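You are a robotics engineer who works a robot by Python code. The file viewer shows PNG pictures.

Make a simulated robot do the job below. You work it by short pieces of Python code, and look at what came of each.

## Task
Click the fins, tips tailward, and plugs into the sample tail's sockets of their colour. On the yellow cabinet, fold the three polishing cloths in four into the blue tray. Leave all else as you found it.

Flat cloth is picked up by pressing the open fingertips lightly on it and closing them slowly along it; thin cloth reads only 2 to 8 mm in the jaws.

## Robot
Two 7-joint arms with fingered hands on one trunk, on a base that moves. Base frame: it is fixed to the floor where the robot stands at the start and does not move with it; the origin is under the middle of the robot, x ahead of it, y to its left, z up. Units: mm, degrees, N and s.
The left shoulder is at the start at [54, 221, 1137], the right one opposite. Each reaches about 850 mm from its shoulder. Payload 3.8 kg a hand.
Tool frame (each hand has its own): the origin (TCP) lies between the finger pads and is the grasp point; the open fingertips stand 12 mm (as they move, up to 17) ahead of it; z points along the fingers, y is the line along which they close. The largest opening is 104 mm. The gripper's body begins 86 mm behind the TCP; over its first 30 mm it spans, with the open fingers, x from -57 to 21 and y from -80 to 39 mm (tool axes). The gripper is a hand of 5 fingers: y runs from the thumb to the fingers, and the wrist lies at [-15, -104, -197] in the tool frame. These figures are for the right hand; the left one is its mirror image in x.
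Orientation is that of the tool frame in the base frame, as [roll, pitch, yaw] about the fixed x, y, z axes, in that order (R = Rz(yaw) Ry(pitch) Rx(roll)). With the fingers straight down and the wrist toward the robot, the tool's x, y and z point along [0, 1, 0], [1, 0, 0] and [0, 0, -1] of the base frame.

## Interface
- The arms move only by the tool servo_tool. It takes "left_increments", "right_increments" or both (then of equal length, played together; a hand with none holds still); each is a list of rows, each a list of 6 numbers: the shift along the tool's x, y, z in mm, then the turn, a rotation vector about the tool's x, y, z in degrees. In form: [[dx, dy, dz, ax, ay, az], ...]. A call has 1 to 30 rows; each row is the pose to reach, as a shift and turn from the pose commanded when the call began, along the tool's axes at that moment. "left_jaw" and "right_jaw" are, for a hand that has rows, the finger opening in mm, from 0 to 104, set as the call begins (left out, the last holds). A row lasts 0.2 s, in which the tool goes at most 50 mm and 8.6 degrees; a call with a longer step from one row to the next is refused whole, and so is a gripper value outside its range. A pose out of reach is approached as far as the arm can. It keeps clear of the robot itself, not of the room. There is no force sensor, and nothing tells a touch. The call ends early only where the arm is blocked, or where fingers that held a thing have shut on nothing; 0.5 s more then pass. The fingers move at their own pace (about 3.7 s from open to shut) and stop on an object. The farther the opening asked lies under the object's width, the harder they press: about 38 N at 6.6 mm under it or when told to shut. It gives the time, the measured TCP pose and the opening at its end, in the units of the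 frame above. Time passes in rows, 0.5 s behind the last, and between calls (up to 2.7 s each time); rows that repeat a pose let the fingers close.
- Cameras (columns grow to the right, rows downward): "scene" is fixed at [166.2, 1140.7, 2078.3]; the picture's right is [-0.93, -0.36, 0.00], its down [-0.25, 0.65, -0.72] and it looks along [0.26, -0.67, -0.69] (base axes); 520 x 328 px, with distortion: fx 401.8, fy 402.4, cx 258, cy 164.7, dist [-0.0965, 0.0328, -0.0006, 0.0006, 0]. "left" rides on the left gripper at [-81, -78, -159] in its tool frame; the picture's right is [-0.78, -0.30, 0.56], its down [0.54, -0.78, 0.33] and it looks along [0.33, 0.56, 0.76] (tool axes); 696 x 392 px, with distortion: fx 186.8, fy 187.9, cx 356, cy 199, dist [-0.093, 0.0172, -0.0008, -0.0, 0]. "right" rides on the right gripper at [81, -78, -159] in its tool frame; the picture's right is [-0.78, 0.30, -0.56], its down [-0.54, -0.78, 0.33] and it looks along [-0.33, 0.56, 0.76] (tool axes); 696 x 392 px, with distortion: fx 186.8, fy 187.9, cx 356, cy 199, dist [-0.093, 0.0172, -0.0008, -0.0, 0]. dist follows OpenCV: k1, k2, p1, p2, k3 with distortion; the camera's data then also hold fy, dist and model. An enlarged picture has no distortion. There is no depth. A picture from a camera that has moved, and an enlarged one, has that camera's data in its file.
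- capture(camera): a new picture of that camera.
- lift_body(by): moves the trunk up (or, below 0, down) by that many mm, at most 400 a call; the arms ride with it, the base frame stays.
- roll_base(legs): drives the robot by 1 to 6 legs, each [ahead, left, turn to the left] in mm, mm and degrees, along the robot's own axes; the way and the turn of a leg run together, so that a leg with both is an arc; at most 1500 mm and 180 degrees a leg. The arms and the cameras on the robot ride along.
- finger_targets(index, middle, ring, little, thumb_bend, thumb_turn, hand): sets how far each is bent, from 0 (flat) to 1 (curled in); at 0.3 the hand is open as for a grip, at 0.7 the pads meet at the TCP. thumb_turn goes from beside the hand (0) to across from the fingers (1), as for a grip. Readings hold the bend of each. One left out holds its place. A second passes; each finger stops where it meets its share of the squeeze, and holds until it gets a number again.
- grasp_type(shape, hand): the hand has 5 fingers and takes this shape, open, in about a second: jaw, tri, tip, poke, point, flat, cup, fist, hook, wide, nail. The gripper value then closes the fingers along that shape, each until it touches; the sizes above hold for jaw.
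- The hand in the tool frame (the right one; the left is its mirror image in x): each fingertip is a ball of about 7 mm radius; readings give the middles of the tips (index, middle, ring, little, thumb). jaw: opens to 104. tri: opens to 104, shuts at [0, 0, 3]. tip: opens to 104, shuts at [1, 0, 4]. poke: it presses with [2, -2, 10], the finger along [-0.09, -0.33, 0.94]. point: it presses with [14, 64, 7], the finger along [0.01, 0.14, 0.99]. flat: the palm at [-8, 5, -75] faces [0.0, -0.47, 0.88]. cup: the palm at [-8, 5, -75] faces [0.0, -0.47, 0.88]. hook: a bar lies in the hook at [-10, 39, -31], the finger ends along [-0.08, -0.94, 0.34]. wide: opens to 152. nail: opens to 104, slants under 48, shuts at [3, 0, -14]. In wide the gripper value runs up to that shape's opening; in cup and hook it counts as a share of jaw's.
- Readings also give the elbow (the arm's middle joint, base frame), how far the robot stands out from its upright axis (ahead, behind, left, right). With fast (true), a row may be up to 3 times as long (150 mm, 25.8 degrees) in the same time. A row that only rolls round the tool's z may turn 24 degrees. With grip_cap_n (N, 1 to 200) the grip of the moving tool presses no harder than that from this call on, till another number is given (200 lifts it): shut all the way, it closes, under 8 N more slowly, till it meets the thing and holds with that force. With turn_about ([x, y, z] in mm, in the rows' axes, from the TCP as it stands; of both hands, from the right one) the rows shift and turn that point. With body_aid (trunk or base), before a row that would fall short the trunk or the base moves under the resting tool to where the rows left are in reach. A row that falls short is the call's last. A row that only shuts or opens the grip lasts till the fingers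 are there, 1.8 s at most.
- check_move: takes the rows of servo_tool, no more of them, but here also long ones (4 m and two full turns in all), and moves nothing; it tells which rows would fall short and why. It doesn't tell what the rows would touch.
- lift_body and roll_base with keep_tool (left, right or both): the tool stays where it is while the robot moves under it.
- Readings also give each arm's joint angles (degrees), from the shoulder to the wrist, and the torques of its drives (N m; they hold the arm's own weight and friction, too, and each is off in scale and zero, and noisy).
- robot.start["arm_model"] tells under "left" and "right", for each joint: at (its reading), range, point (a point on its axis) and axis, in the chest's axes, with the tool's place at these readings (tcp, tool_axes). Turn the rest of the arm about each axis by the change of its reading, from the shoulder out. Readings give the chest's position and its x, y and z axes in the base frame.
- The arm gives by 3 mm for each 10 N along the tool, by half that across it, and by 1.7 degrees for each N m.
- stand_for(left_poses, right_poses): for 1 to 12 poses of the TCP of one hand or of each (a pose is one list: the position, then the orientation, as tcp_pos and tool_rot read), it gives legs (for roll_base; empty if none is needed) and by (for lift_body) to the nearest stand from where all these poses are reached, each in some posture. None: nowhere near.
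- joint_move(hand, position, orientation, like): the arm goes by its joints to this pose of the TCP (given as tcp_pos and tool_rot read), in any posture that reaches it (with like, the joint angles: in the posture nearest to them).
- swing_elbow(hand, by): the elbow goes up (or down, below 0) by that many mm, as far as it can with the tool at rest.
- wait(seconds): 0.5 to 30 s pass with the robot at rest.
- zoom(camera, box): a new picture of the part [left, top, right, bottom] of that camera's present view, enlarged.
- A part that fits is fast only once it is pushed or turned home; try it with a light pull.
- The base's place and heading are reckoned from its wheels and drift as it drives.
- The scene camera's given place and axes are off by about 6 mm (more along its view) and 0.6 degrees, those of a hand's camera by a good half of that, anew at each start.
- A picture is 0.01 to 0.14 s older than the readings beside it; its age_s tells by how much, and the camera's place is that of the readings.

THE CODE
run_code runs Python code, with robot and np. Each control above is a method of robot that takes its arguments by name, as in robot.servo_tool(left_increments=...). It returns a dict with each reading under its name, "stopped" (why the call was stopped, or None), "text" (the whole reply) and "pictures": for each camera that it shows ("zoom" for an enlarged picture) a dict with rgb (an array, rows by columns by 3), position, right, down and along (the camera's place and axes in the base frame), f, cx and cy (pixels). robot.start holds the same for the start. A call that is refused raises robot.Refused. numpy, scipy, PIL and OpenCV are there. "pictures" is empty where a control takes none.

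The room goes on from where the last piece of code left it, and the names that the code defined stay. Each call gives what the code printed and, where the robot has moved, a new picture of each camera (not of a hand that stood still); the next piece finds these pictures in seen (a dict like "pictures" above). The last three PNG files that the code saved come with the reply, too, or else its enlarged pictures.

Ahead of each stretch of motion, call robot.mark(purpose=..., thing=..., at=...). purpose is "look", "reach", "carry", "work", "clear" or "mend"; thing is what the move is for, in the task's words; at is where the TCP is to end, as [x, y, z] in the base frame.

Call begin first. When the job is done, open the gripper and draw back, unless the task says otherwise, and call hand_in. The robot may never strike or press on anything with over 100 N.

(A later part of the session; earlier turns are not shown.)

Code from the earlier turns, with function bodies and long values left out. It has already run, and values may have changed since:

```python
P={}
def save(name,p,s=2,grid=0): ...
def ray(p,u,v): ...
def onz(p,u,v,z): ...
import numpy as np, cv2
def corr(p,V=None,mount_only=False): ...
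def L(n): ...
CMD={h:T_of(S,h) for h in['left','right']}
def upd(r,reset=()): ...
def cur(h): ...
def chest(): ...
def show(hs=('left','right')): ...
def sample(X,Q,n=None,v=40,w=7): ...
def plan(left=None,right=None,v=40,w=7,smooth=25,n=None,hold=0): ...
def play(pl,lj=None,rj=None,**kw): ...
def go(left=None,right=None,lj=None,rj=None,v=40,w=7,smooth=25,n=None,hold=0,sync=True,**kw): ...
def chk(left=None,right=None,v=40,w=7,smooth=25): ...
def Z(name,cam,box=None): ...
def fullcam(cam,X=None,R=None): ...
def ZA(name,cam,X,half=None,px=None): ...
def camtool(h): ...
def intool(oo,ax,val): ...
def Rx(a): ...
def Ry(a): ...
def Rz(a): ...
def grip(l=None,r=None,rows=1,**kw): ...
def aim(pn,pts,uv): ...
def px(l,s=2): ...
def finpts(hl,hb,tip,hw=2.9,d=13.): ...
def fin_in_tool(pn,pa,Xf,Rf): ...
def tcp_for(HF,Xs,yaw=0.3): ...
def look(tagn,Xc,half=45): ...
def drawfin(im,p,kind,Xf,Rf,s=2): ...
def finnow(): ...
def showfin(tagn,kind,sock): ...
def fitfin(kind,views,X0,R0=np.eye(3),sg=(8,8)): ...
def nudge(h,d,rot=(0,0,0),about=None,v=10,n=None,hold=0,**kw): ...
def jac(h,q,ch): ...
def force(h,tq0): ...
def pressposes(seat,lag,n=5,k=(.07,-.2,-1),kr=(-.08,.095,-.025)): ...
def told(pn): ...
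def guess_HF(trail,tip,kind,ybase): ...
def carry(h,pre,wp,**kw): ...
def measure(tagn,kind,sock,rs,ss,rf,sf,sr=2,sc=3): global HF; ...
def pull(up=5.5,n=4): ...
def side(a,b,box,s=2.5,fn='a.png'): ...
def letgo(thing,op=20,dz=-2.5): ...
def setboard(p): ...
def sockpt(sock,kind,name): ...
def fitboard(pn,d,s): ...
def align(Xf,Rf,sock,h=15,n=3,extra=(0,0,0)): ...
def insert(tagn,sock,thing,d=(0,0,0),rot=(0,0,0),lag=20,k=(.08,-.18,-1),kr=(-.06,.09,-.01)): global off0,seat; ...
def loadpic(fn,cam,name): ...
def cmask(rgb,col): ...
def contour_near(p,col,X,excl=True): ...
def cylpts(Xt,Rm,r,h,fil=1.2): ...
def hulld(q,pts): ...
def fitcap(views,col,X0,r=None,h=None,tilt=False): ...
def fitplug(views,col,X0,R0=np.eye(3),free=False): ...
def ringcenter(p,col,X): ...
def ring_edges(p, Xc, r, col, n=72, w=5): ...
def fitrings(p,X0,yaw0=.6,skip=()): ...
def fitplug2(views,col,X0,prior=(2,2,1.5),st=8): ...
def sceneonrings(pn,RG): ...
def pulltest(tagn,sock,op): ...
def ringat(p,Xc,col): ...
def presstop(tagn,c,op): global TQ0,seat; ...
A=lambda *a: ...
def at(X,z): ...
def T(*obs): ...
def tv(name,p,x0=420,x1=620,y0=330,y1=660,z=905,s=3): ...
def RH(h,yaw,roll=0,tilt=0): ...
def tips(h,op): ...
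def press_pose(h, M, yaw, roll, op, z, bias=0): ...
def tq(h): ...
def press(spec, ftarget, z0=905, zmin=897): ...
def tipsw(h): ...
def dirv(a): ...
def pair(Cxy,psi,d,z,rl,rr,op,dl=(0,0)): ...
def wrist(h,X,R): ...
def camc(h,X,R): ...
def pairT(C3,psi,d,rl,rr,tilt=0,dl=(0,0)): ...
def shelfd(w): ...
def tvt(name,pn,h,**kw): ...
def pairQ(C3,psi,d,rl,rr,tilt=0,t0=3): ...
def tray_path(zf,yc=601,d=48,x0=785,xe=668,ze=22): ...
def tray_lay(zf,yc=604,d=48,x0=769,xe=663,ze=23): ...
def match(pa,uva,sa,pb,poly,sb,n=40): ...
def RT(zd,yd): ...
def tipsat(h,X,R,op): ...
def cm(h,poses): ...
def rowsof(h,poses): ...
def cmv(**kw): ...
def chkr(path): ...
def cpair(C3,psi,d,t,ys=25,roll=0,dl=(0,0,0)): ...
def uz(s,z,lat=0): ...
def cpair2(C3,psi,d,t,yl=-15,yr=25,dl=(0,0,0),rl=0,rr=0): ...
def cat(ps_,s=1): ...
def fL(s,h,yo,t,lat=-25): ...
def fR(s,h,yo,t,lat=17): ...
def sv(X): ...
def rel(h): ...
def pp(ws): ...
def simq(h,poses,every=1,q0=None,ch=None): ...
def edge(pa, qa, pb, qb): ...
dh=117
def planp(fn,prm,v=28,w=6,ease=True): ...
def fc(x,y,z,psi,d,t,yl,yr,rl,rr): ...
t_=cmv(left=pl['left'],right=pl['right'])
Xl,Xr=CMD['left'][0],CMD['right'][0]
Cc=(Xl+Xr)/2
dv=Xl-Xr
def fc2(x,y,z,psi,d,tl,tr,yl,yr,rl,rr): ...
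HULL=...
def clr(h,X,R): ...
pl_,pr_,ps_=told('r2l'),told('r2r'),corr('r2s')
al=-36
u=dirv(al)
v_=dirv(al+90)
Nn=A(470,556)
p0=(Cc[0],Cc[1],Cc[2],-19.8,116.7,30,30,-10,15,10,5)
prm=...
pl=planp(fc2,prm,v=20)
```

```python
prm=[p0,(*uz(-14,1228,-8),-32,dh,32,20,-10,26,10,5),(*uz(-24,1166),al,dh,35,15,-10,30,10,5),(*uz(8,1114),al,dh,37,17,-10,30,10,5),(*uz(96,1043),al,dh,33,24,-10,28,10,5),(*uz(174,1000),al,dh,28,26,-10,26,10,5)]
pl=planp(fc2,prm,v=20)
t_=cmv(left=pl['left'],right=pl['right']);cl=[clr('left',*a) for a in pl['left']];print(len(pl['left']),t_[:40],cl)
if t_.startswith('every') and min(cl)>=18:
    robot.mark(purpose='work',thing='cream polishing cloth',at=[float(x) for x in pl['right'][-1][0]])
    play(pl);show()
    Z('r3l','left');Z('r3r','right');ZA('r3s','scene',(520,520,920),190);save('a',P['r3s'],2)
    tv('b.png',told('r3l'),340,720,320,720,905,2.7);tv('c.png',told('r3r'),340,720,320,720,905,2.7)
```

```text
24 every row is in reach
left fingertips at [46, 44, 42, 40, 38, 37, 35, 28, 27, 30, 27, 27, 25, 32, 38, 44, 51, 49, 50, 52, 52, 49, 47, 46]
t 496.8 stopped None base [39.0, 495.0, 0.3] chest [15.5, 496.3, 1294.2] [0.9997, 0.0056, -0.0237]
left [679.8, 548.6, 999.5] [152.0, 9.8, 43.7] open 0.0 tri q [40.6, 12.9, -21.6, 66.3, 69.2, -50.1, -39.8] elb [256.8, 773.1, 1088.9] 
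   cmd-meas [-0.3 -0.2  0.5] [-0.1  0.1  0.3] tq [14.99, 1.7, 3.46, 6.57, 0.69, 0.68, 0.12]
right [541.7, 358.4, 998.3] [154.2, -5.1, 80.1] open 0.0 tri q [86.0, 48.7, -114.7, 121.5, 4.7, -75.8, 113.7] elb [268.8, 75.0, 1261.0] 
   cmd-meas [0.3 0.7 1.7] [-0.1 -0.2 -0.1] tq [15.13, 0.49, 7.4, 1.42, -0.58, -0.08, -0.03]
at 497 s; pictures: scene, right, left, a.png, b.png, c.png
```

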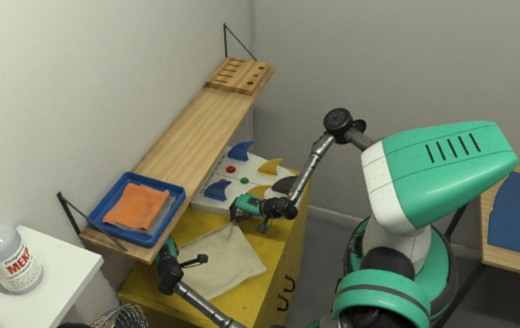

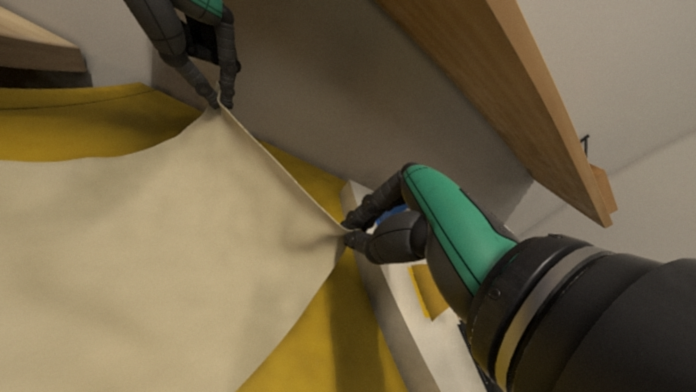

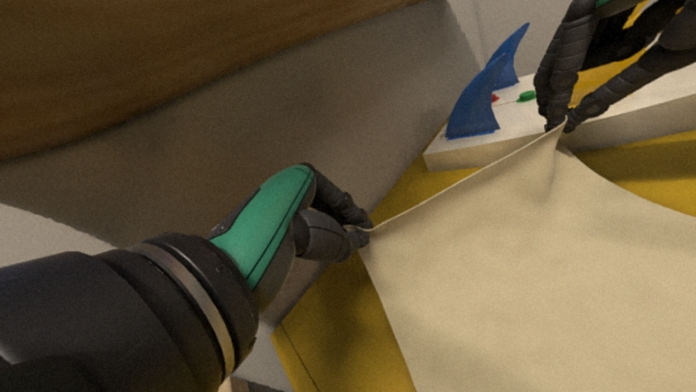

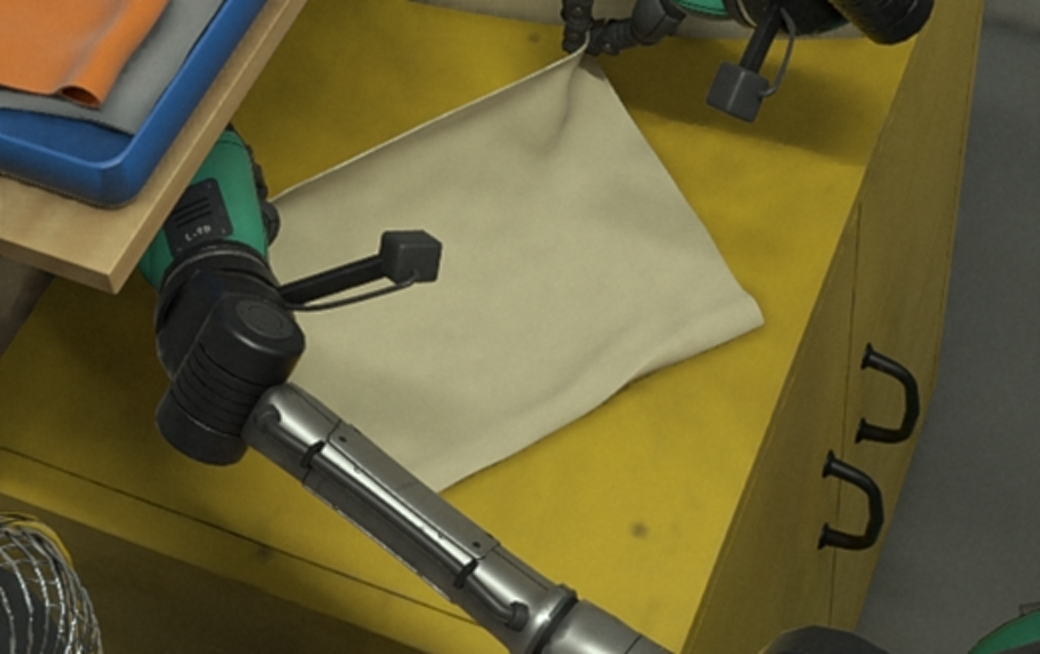

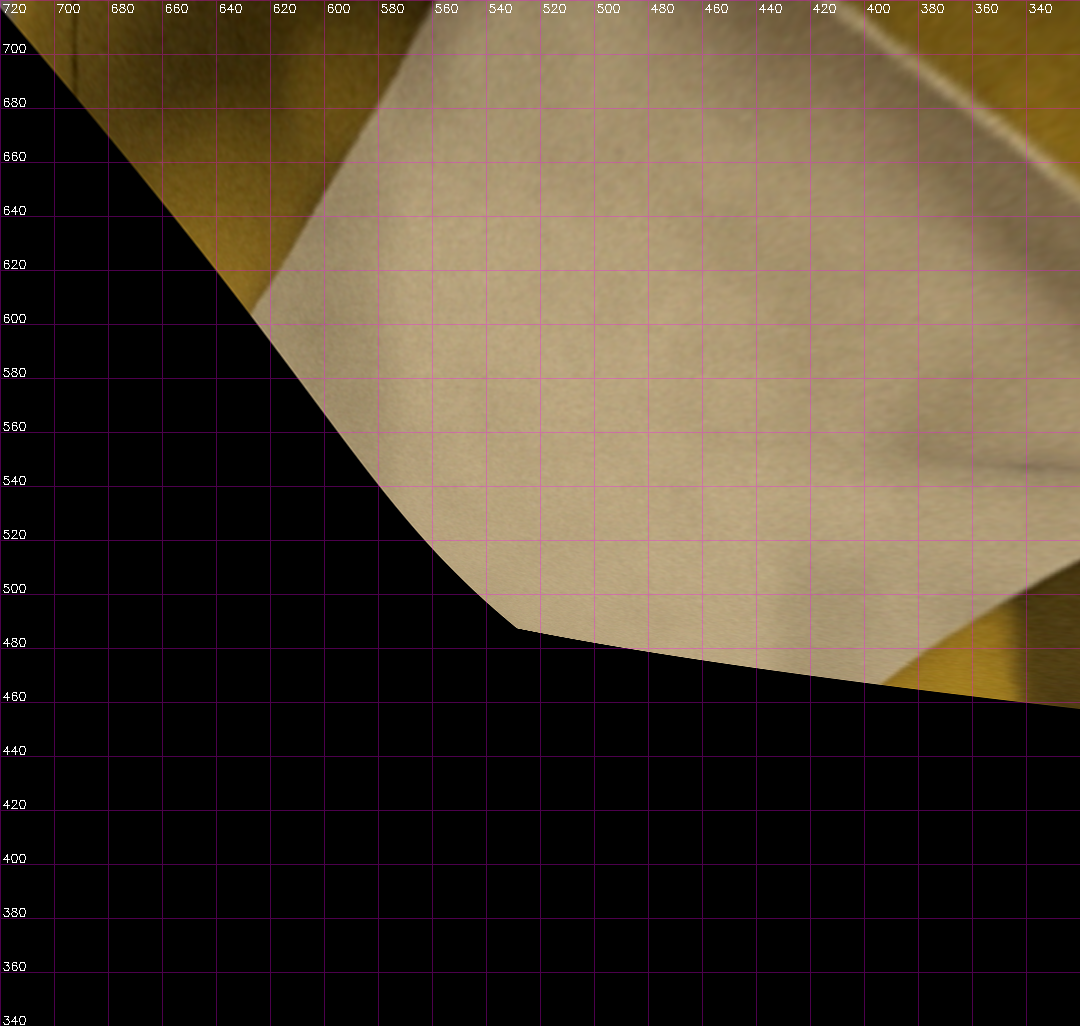

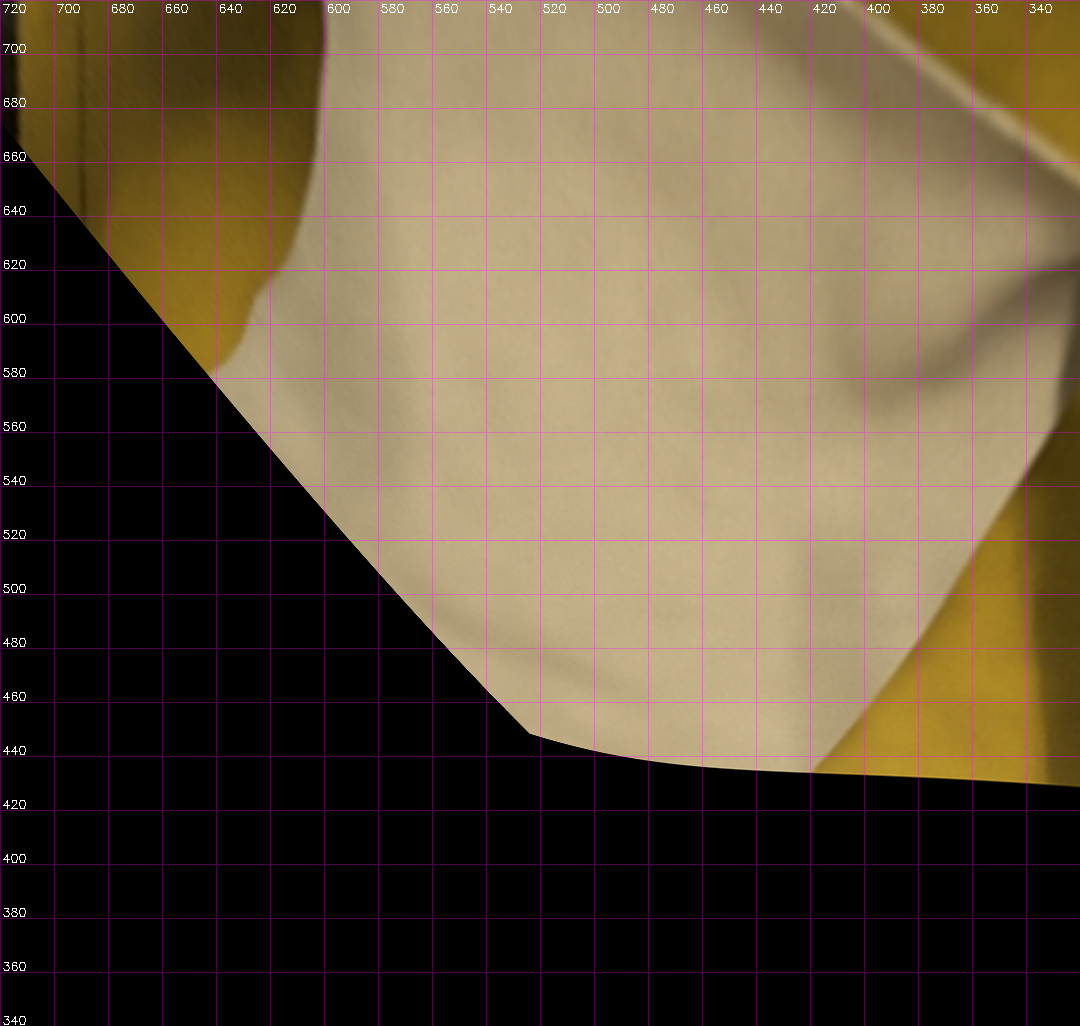

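```python
ZA('r4s','scene',(420,500,905),70);save('a',P['r4s'],2)
ZA('r4s2','scene',(520,630,905),70);save('b',P['r4s2'],2)
ps_=corr('r3s')
def su(X): d_=np.array(X)[:2]-Nn;return np.round([d_@u,d_@v_],1).tolist()
print([(su(onz(ps_,*px(q,2),905))) for q in [(765,322),(700,353),(635,380),(600,405),(520,452),(442,492),(750,295),(700,215),(650,140)]])
```

```text
[[-10.4, -125.6], [-5.8, -81.1], [1.1, -39.0], [-1.1, -13.1], [-0.5, 41.3], [3.3, 90.9], [10.2, -128.8], [75.8, -135.5], [142.4, -140.5]]
at 497 s; pictures: a.png, b.png
```

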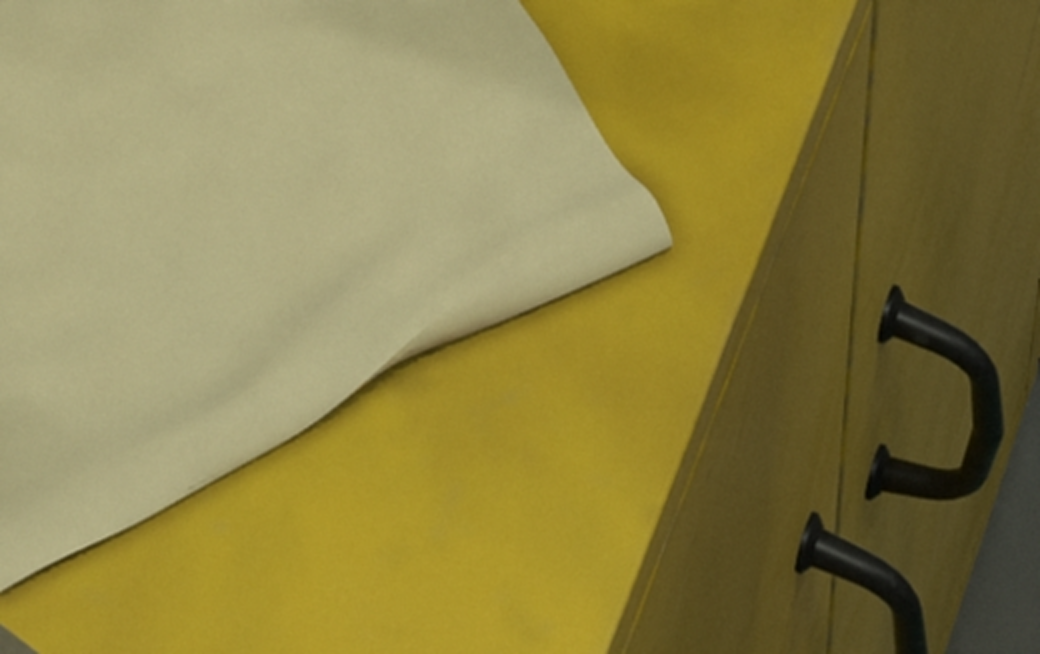

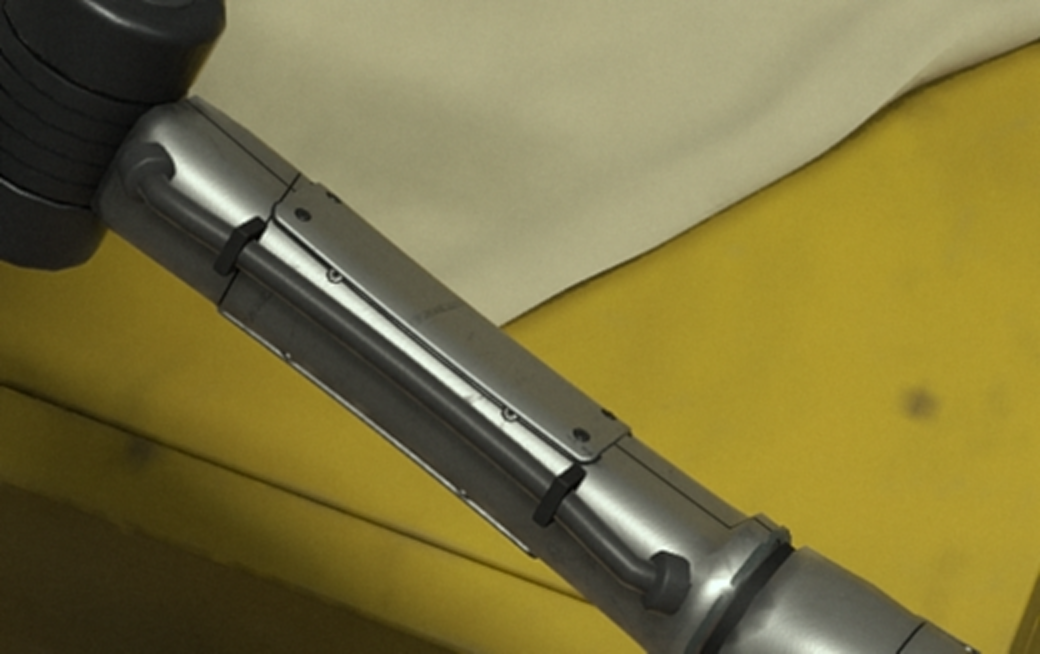

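```python
def onv(p,q,s,vv):
    o,d_=ray(p,*px(q,s));t=(vv-(o[:2]-Nn)@v_)/(d_[:2]@v_);X=o+d_*t;return np.array([su(X)[0],X[2]-904])
pl_,pr_=told('r3l'),told('r3r')
for nm,p,pts,vv in (('right edge',pl_,[(562,143),(580,160),(600,175),(630,190),(660,202),(695,214)],-131),('left edge',pr_,[(210,106),(196,121),(182,134),(160,144),(130,153),(90,158),(40,161),(2,161)],133)):
    E=np.array([onv(p,q,1,vv) for q in pts]);print(nm,E.round(1).tolist(),np.linalg.norm(np.diff(E,axis=0),axis=1).sum())
print(su(cur('left')[0]),su(cur('right')[0]))
ZA('r4l','left',cur('right')[0]+A(-30,20,-40),90);save('a',P['r4l'],2)
```

```text
right edge [[180.5, 55.5], [161.8, 38.4], [143.4, 25.5], [121.8, 16.2], [105.9, 10.5], [92.5, 5.8]] 102.40969033327524
left edge [[180.4, 76.0], [166.4, 52.8], [151.8, 33.0], [128.6, 18.8], [100.9, 8.0], [72.9, 4.0], [50.1, 1.8], [38.9, 1.9]] 170.98071912470456
[174.1, 117.3] [174.2, -117.7]
at 497 s; pictures: a.png
```

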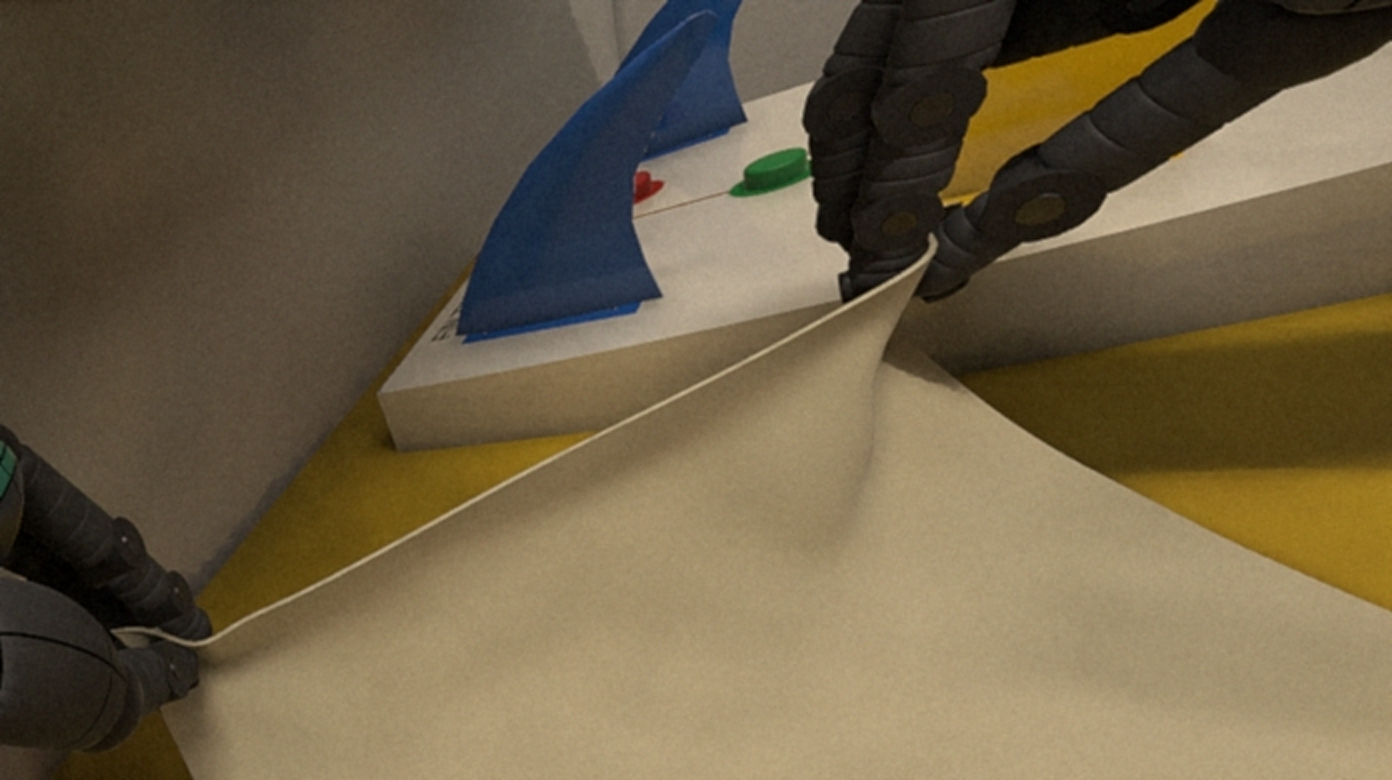

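```python
p0=(*uz(174,1000),al,dh,28,26,-10,26,10,5)
prm=[p0,(*uz(148,1010),al,dh,28,25,-10,26,10,5),(*uz(112,1012),al,dh,27,24,-10,25,10,5),(*uz(72,996),al,dh,26,23,-10,24,10,5),(*uz(44,968),al,dh,25,22,-10,23,10,5),(*uz(29,946),al,dh,24,22,-10,22,10,5)]
pl=planp(fc2,prm,v=18)
t_=cmv(left=pl['left'],right=pl['right']);cl=[clr('left',*a) for a in pl['left']];print(len(pl['left']),t_[:40],cl)
qr=simq('right',pl['right'],4)
if t_.startswith('every') and min(cl)>=18:
    robot.mark(purpose='work',thing='cream polishing cloth',at=[408,457,922])
    play(pl);show()
    Z('r5l','left');Z('r5r','right');ZA('r5s','scene',(510,520,920),140);save('a',P['r5s'],2);save('b',P['r5l'],2);save('c',P['r5r'],2)
```

```text
12 every row is in reach
left fingertips at [45, 44, 48, 53, 58, 69, 81, 95, 109, 124, 134, 139]
r [ 538.  362. 1003.] [  86.   48. -114.  122.    5.  -77.  113.] 0.0 elb [ 270.   77. 1262.] wr [ 357.  367. 1133.]
r [ 487.  399. 1011.] [  85.   43. -113.  129.    9.  -89.  115.] 0.0 elb [ 286.   96. 1257.] wr [ 310.  406. 1148.]
r [442. 432. 975.] [  78.   34. -114.  129.    7.  -99.  121.] 0.0 elb [ 304.  134. 1224.] wr [ 269.  443. 1117.]
r [425. 444. 946.] [  74.   30. -116.  125.    4. -102.  125.] 0.0 elb [ 308.  155. 1201.] wr [ 253.  459. 1088.]
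t 499.8 stopped None base [39.0, 495.0, 0.3] chest [15.5, 496.4, 1294.9] [0.9997, 0.0056, -0.0235]
left [562.5, 634.7, 944.6] [156.1, 9.9, 43.7] open 0.0 tri q [16.0, 28.4, -14.4, 92.3, 73.7, -53.0, -38.3] elb [147.1, 850.1, 1049.9] 
   cmd-meas [-0.3 -1.1  1.4] [-0.1  0.   0.3] tq [11.45, 6.63, 4.3, 5.58, 0.58, 0.66, -0.01]
right [423.8, 443.8, 944.7] [158.2, -4.8, 75.9] open 0.0 tri q [73.9, 29.7, -116.2, 125.4, 4.3, -101.7, 124.6] elb [308.0, 154.9, 1202.0] 
   cmd-meas [0.9 0.5 1.3] [ 0.1 -0.2  0.1] tq [13.77, 0.89, 5.6, 2.94, -0.49, -0.26, -0.05]
at 500 s; pictures: scene, right, left, a.png, b.png, c.png
```

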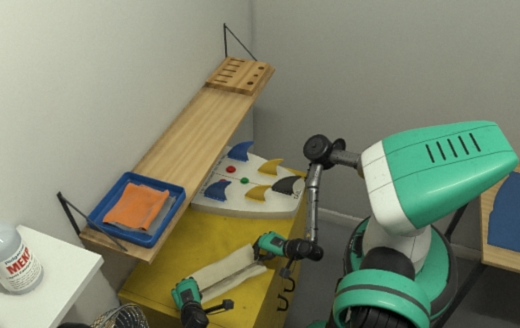

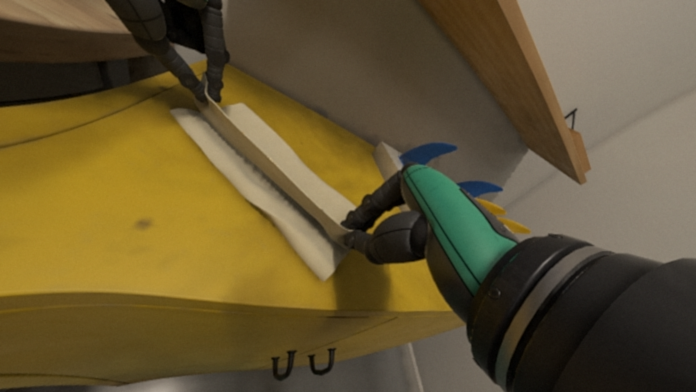

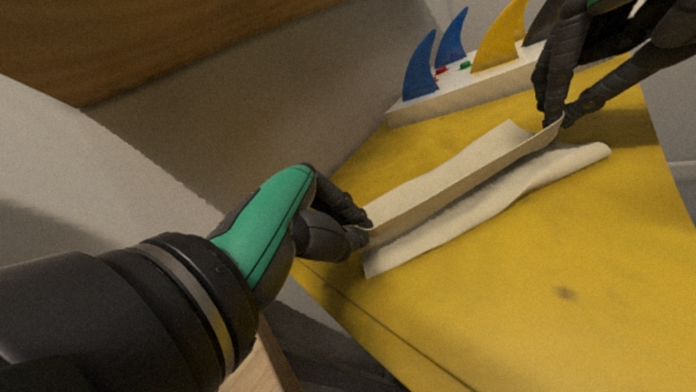

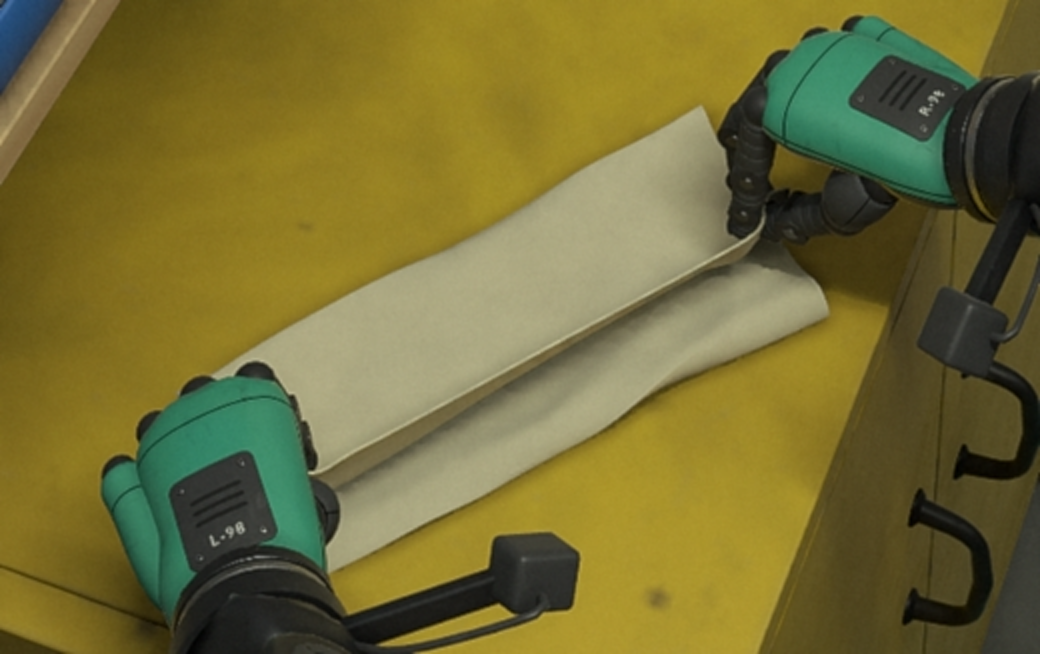

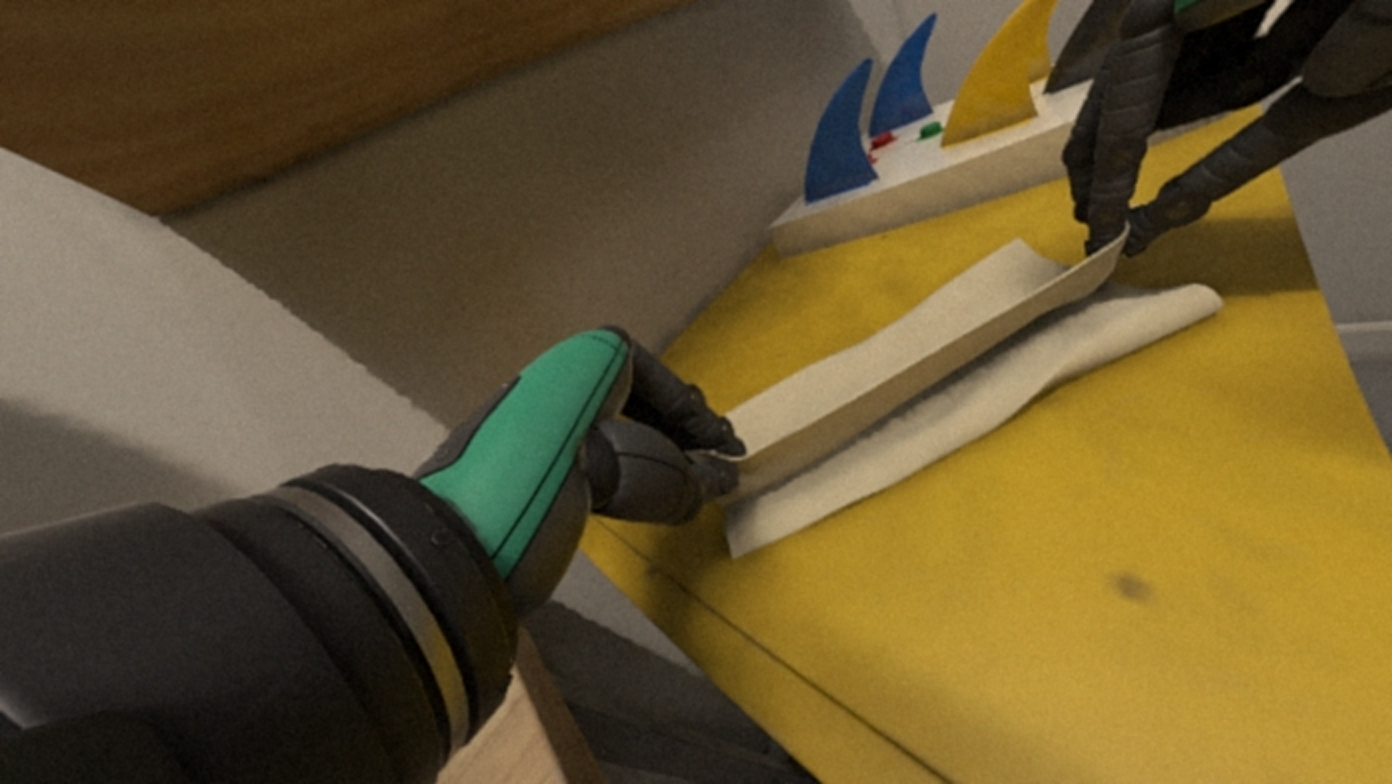

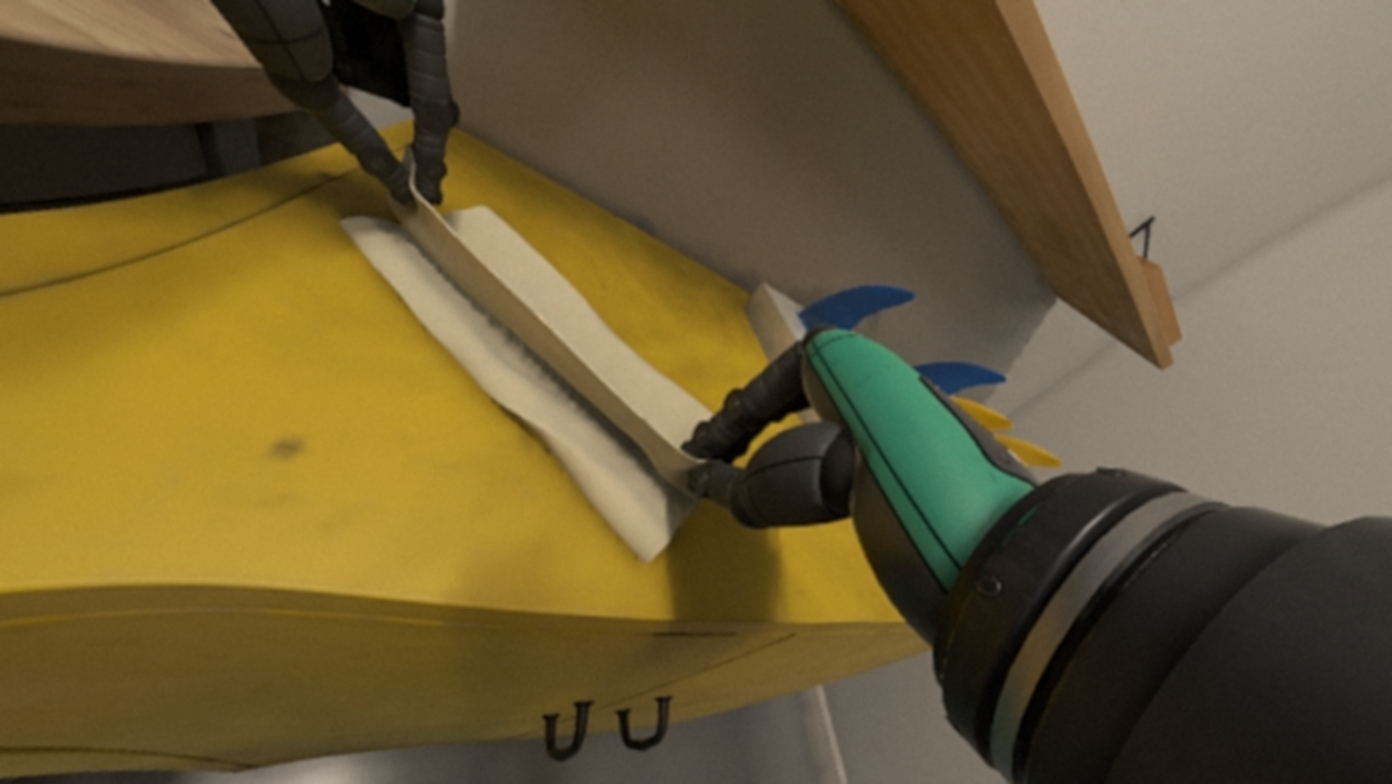

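```python
pl_,pr_,ps_=told('r5l'),told('r5r'),corr('r5s')
print('fold S',[su(onz(ps_,*px(q,2),910)) for q in [(700,107),(590,166),(420,262),(215,372)]])
print('hem S',[su(onz(ps_,*px(q,2),905)) for q in [(828,315),(665,388),(500,487),(332,570)]])
print('fold ends',su(T((pl_,(1020,238),2),(ps_,(700,107),2))[0]),T((pl_,(1020,238),2),(ps_,(700,107),2)),su(onz(pr_,*px((485,206),2),912)))
print('hem L',su(onz(pl_,*px((733,558),2),905)),su(onz(pr_,*px((340,222),2),905)))
ZA('r6l','left',uz(0,908,-110),45);ZA('r6r','right',uz(5,908,115),45);ZA('r6l2','left',uz(5,908,110),45)
save('a',P['r6l'],2);save('b',P['r6r'],2);save('c',P['r6l2'],2)
```

```text
fold S [[111.4, -136.2], [112.6, -76.3], [112.3, 13.7], [114.4, 115.0]]
hem S [[-10.6, -124.4], [-0.2, -45.0], [-0.1, 38.4], [7.0, 115.2]]
fold ends [105.0, -135.0] (array([475.6, 385.1, 916.8]), [2.5, 2.5]) [115.3, 148.5]
hem L [5.7, 138.3] [8.6, 138.5]
at 500 s; pictures: a.png, b.png, c.png
```

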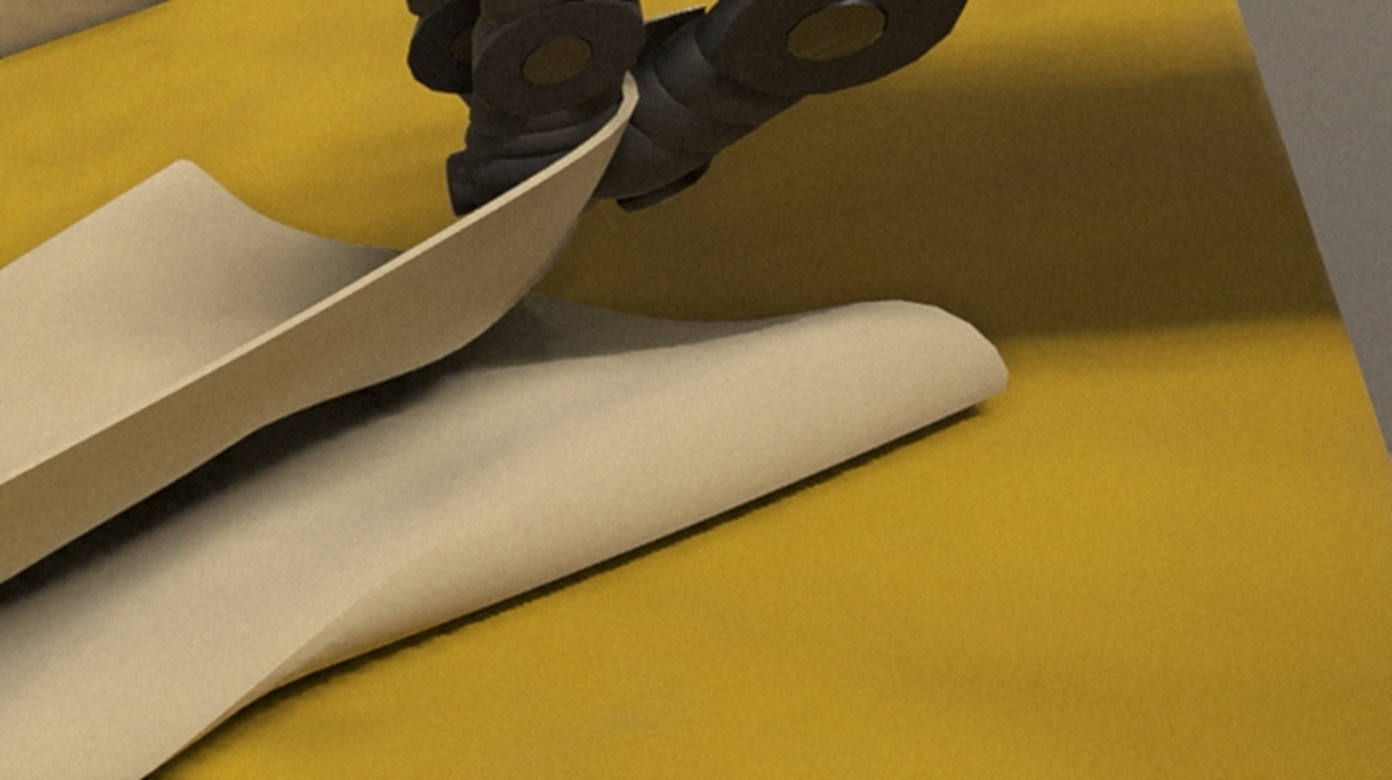

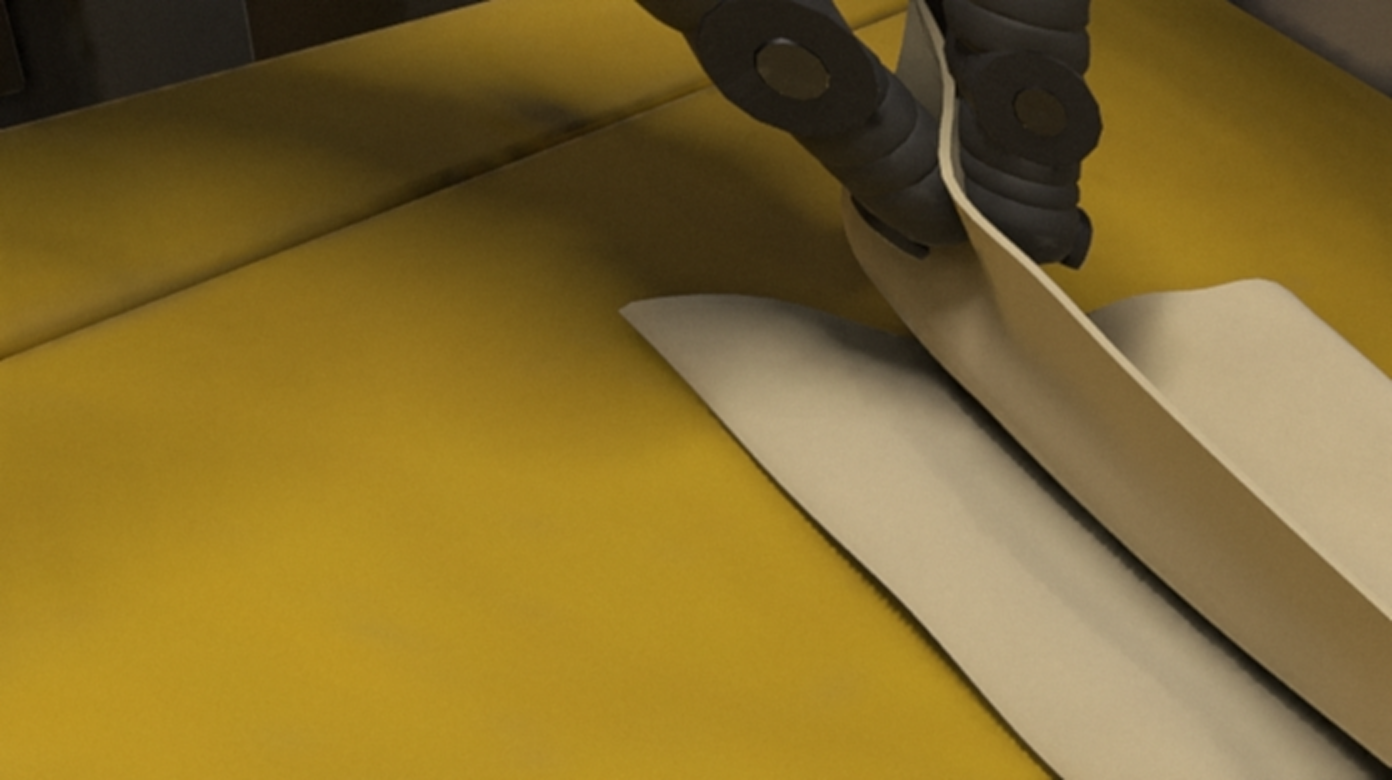

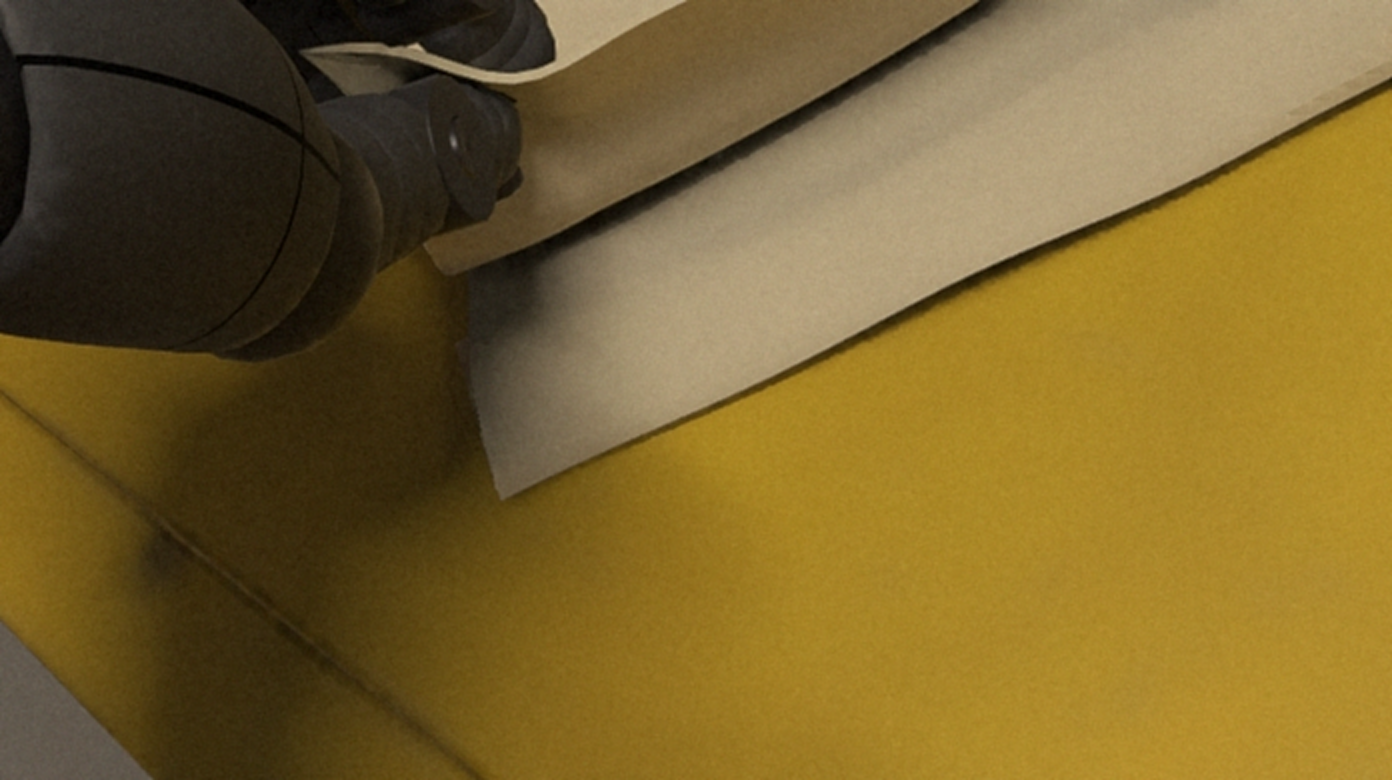

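```python
p0=(*uz(29,946),al,dh,24,22,-10,22,10,5)
pU=(436,574,1182,-24,dh,32,15,-14,18,10,5)
prm=[p0,(*uz(16,1010),al,dh,28,19,-10,25,10,5),(*uz(-10,1100),-32,dh,33,16,-12,24,10,5),pU]
pl=planp(fc2,prm,v=24)
t_=cmv(left=pl['left'],right=pl['right']);cl=[clr('left',*a) for a in pl['left']];print(len(pl['left']),t_[:140],cl)
qr=simq('right',pl['right'],4)
if t_.startswith('every') and min(cl)>=18:
    robot.mark(purpose='mend',thing='cream polishing cloth',at=[float(x) for x in pl['right'][-1][0]])
    play(pl);show()
    ZA('r7l','left',(445,570,960),150);ZA('r7r','right',(445,570,960),150);ZA('r7s','scene',(450,580,1020),170);save('a',P['r7s'],2);save('b',P['r7l'],2);save('c',P['r7r'],2)
```

```text
13 every row is in reach
left fingertips at the last pose, as now bent (base frame): [[482.0, 672.0, 1181.0], [491.0, 688.0, 1176.0], [474.0, 7 [135, 124, 111, 98, 82, 70, 56, 48, 46, 48, 55, 62, 67]
r [424. 445. 954.] [  75.   30. -116.  127.    5. -102.  124.] 0.0 elb [ 308.  152. 1207.] wr [ 253.  458. 1097.]
r [ 409.  456. 1037.] [  82.   34. -105.  137.   19. -104.  116.] 0.0 elb [ 312.  139. 1245.] wr [ 247.  457. 1190.]
r [ 397.  464. 1121.] [  89.   35.  -91.  143.   36. -107.  110.] 0.0 elb [ 313.  134. 1282.] wr [ 241.  455. 1281.]
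r [ 388.  467. 1182.] [  94.   34.  -80.  143.   48. -110.  106.] 0.0 elb [ 315.  136. 1309.] wr [ 235.  454. 1343.]
t 502.9 stopped None base [39.0, 495.0, 0.3] chest [15.3, 496.2, 1295.1] [0.9997, 0.0056, -0.0235]
left [483.5, 681.9, 1181.5] [147.9, 9.9, 51.6] open 0.0 tri q [8.7, 41.9, 10.0, 129.7, 74.1, -63.5, -3.5] elb [108.9, 917.0, 1086.0] 
   cmd-meas [ 0.1 -1.   0.5] [-0.   0.1  0.4] tq [7.4, 8.32, 4.38, 2.43, 0.2, 0.95, -0.04]
right [388.2, 466.6, 1180.8] [165.1, -5.0, 83.9] open 0.0 tri q [103.2, 35.2, -87.6, 142.8, 53.3, -104.3, 110.7] elb [306.9, 133.1, 1348.0] 
   cmd-meas [0.2 0.5 1.2] [-0.  -0.1  0.1] tq [13.15, 0.9, 6.0, -0.83, -0.62, -0.04, 0.03]
at 505 s; pictures: scene, right, left, a.png, b.png, c.png
```

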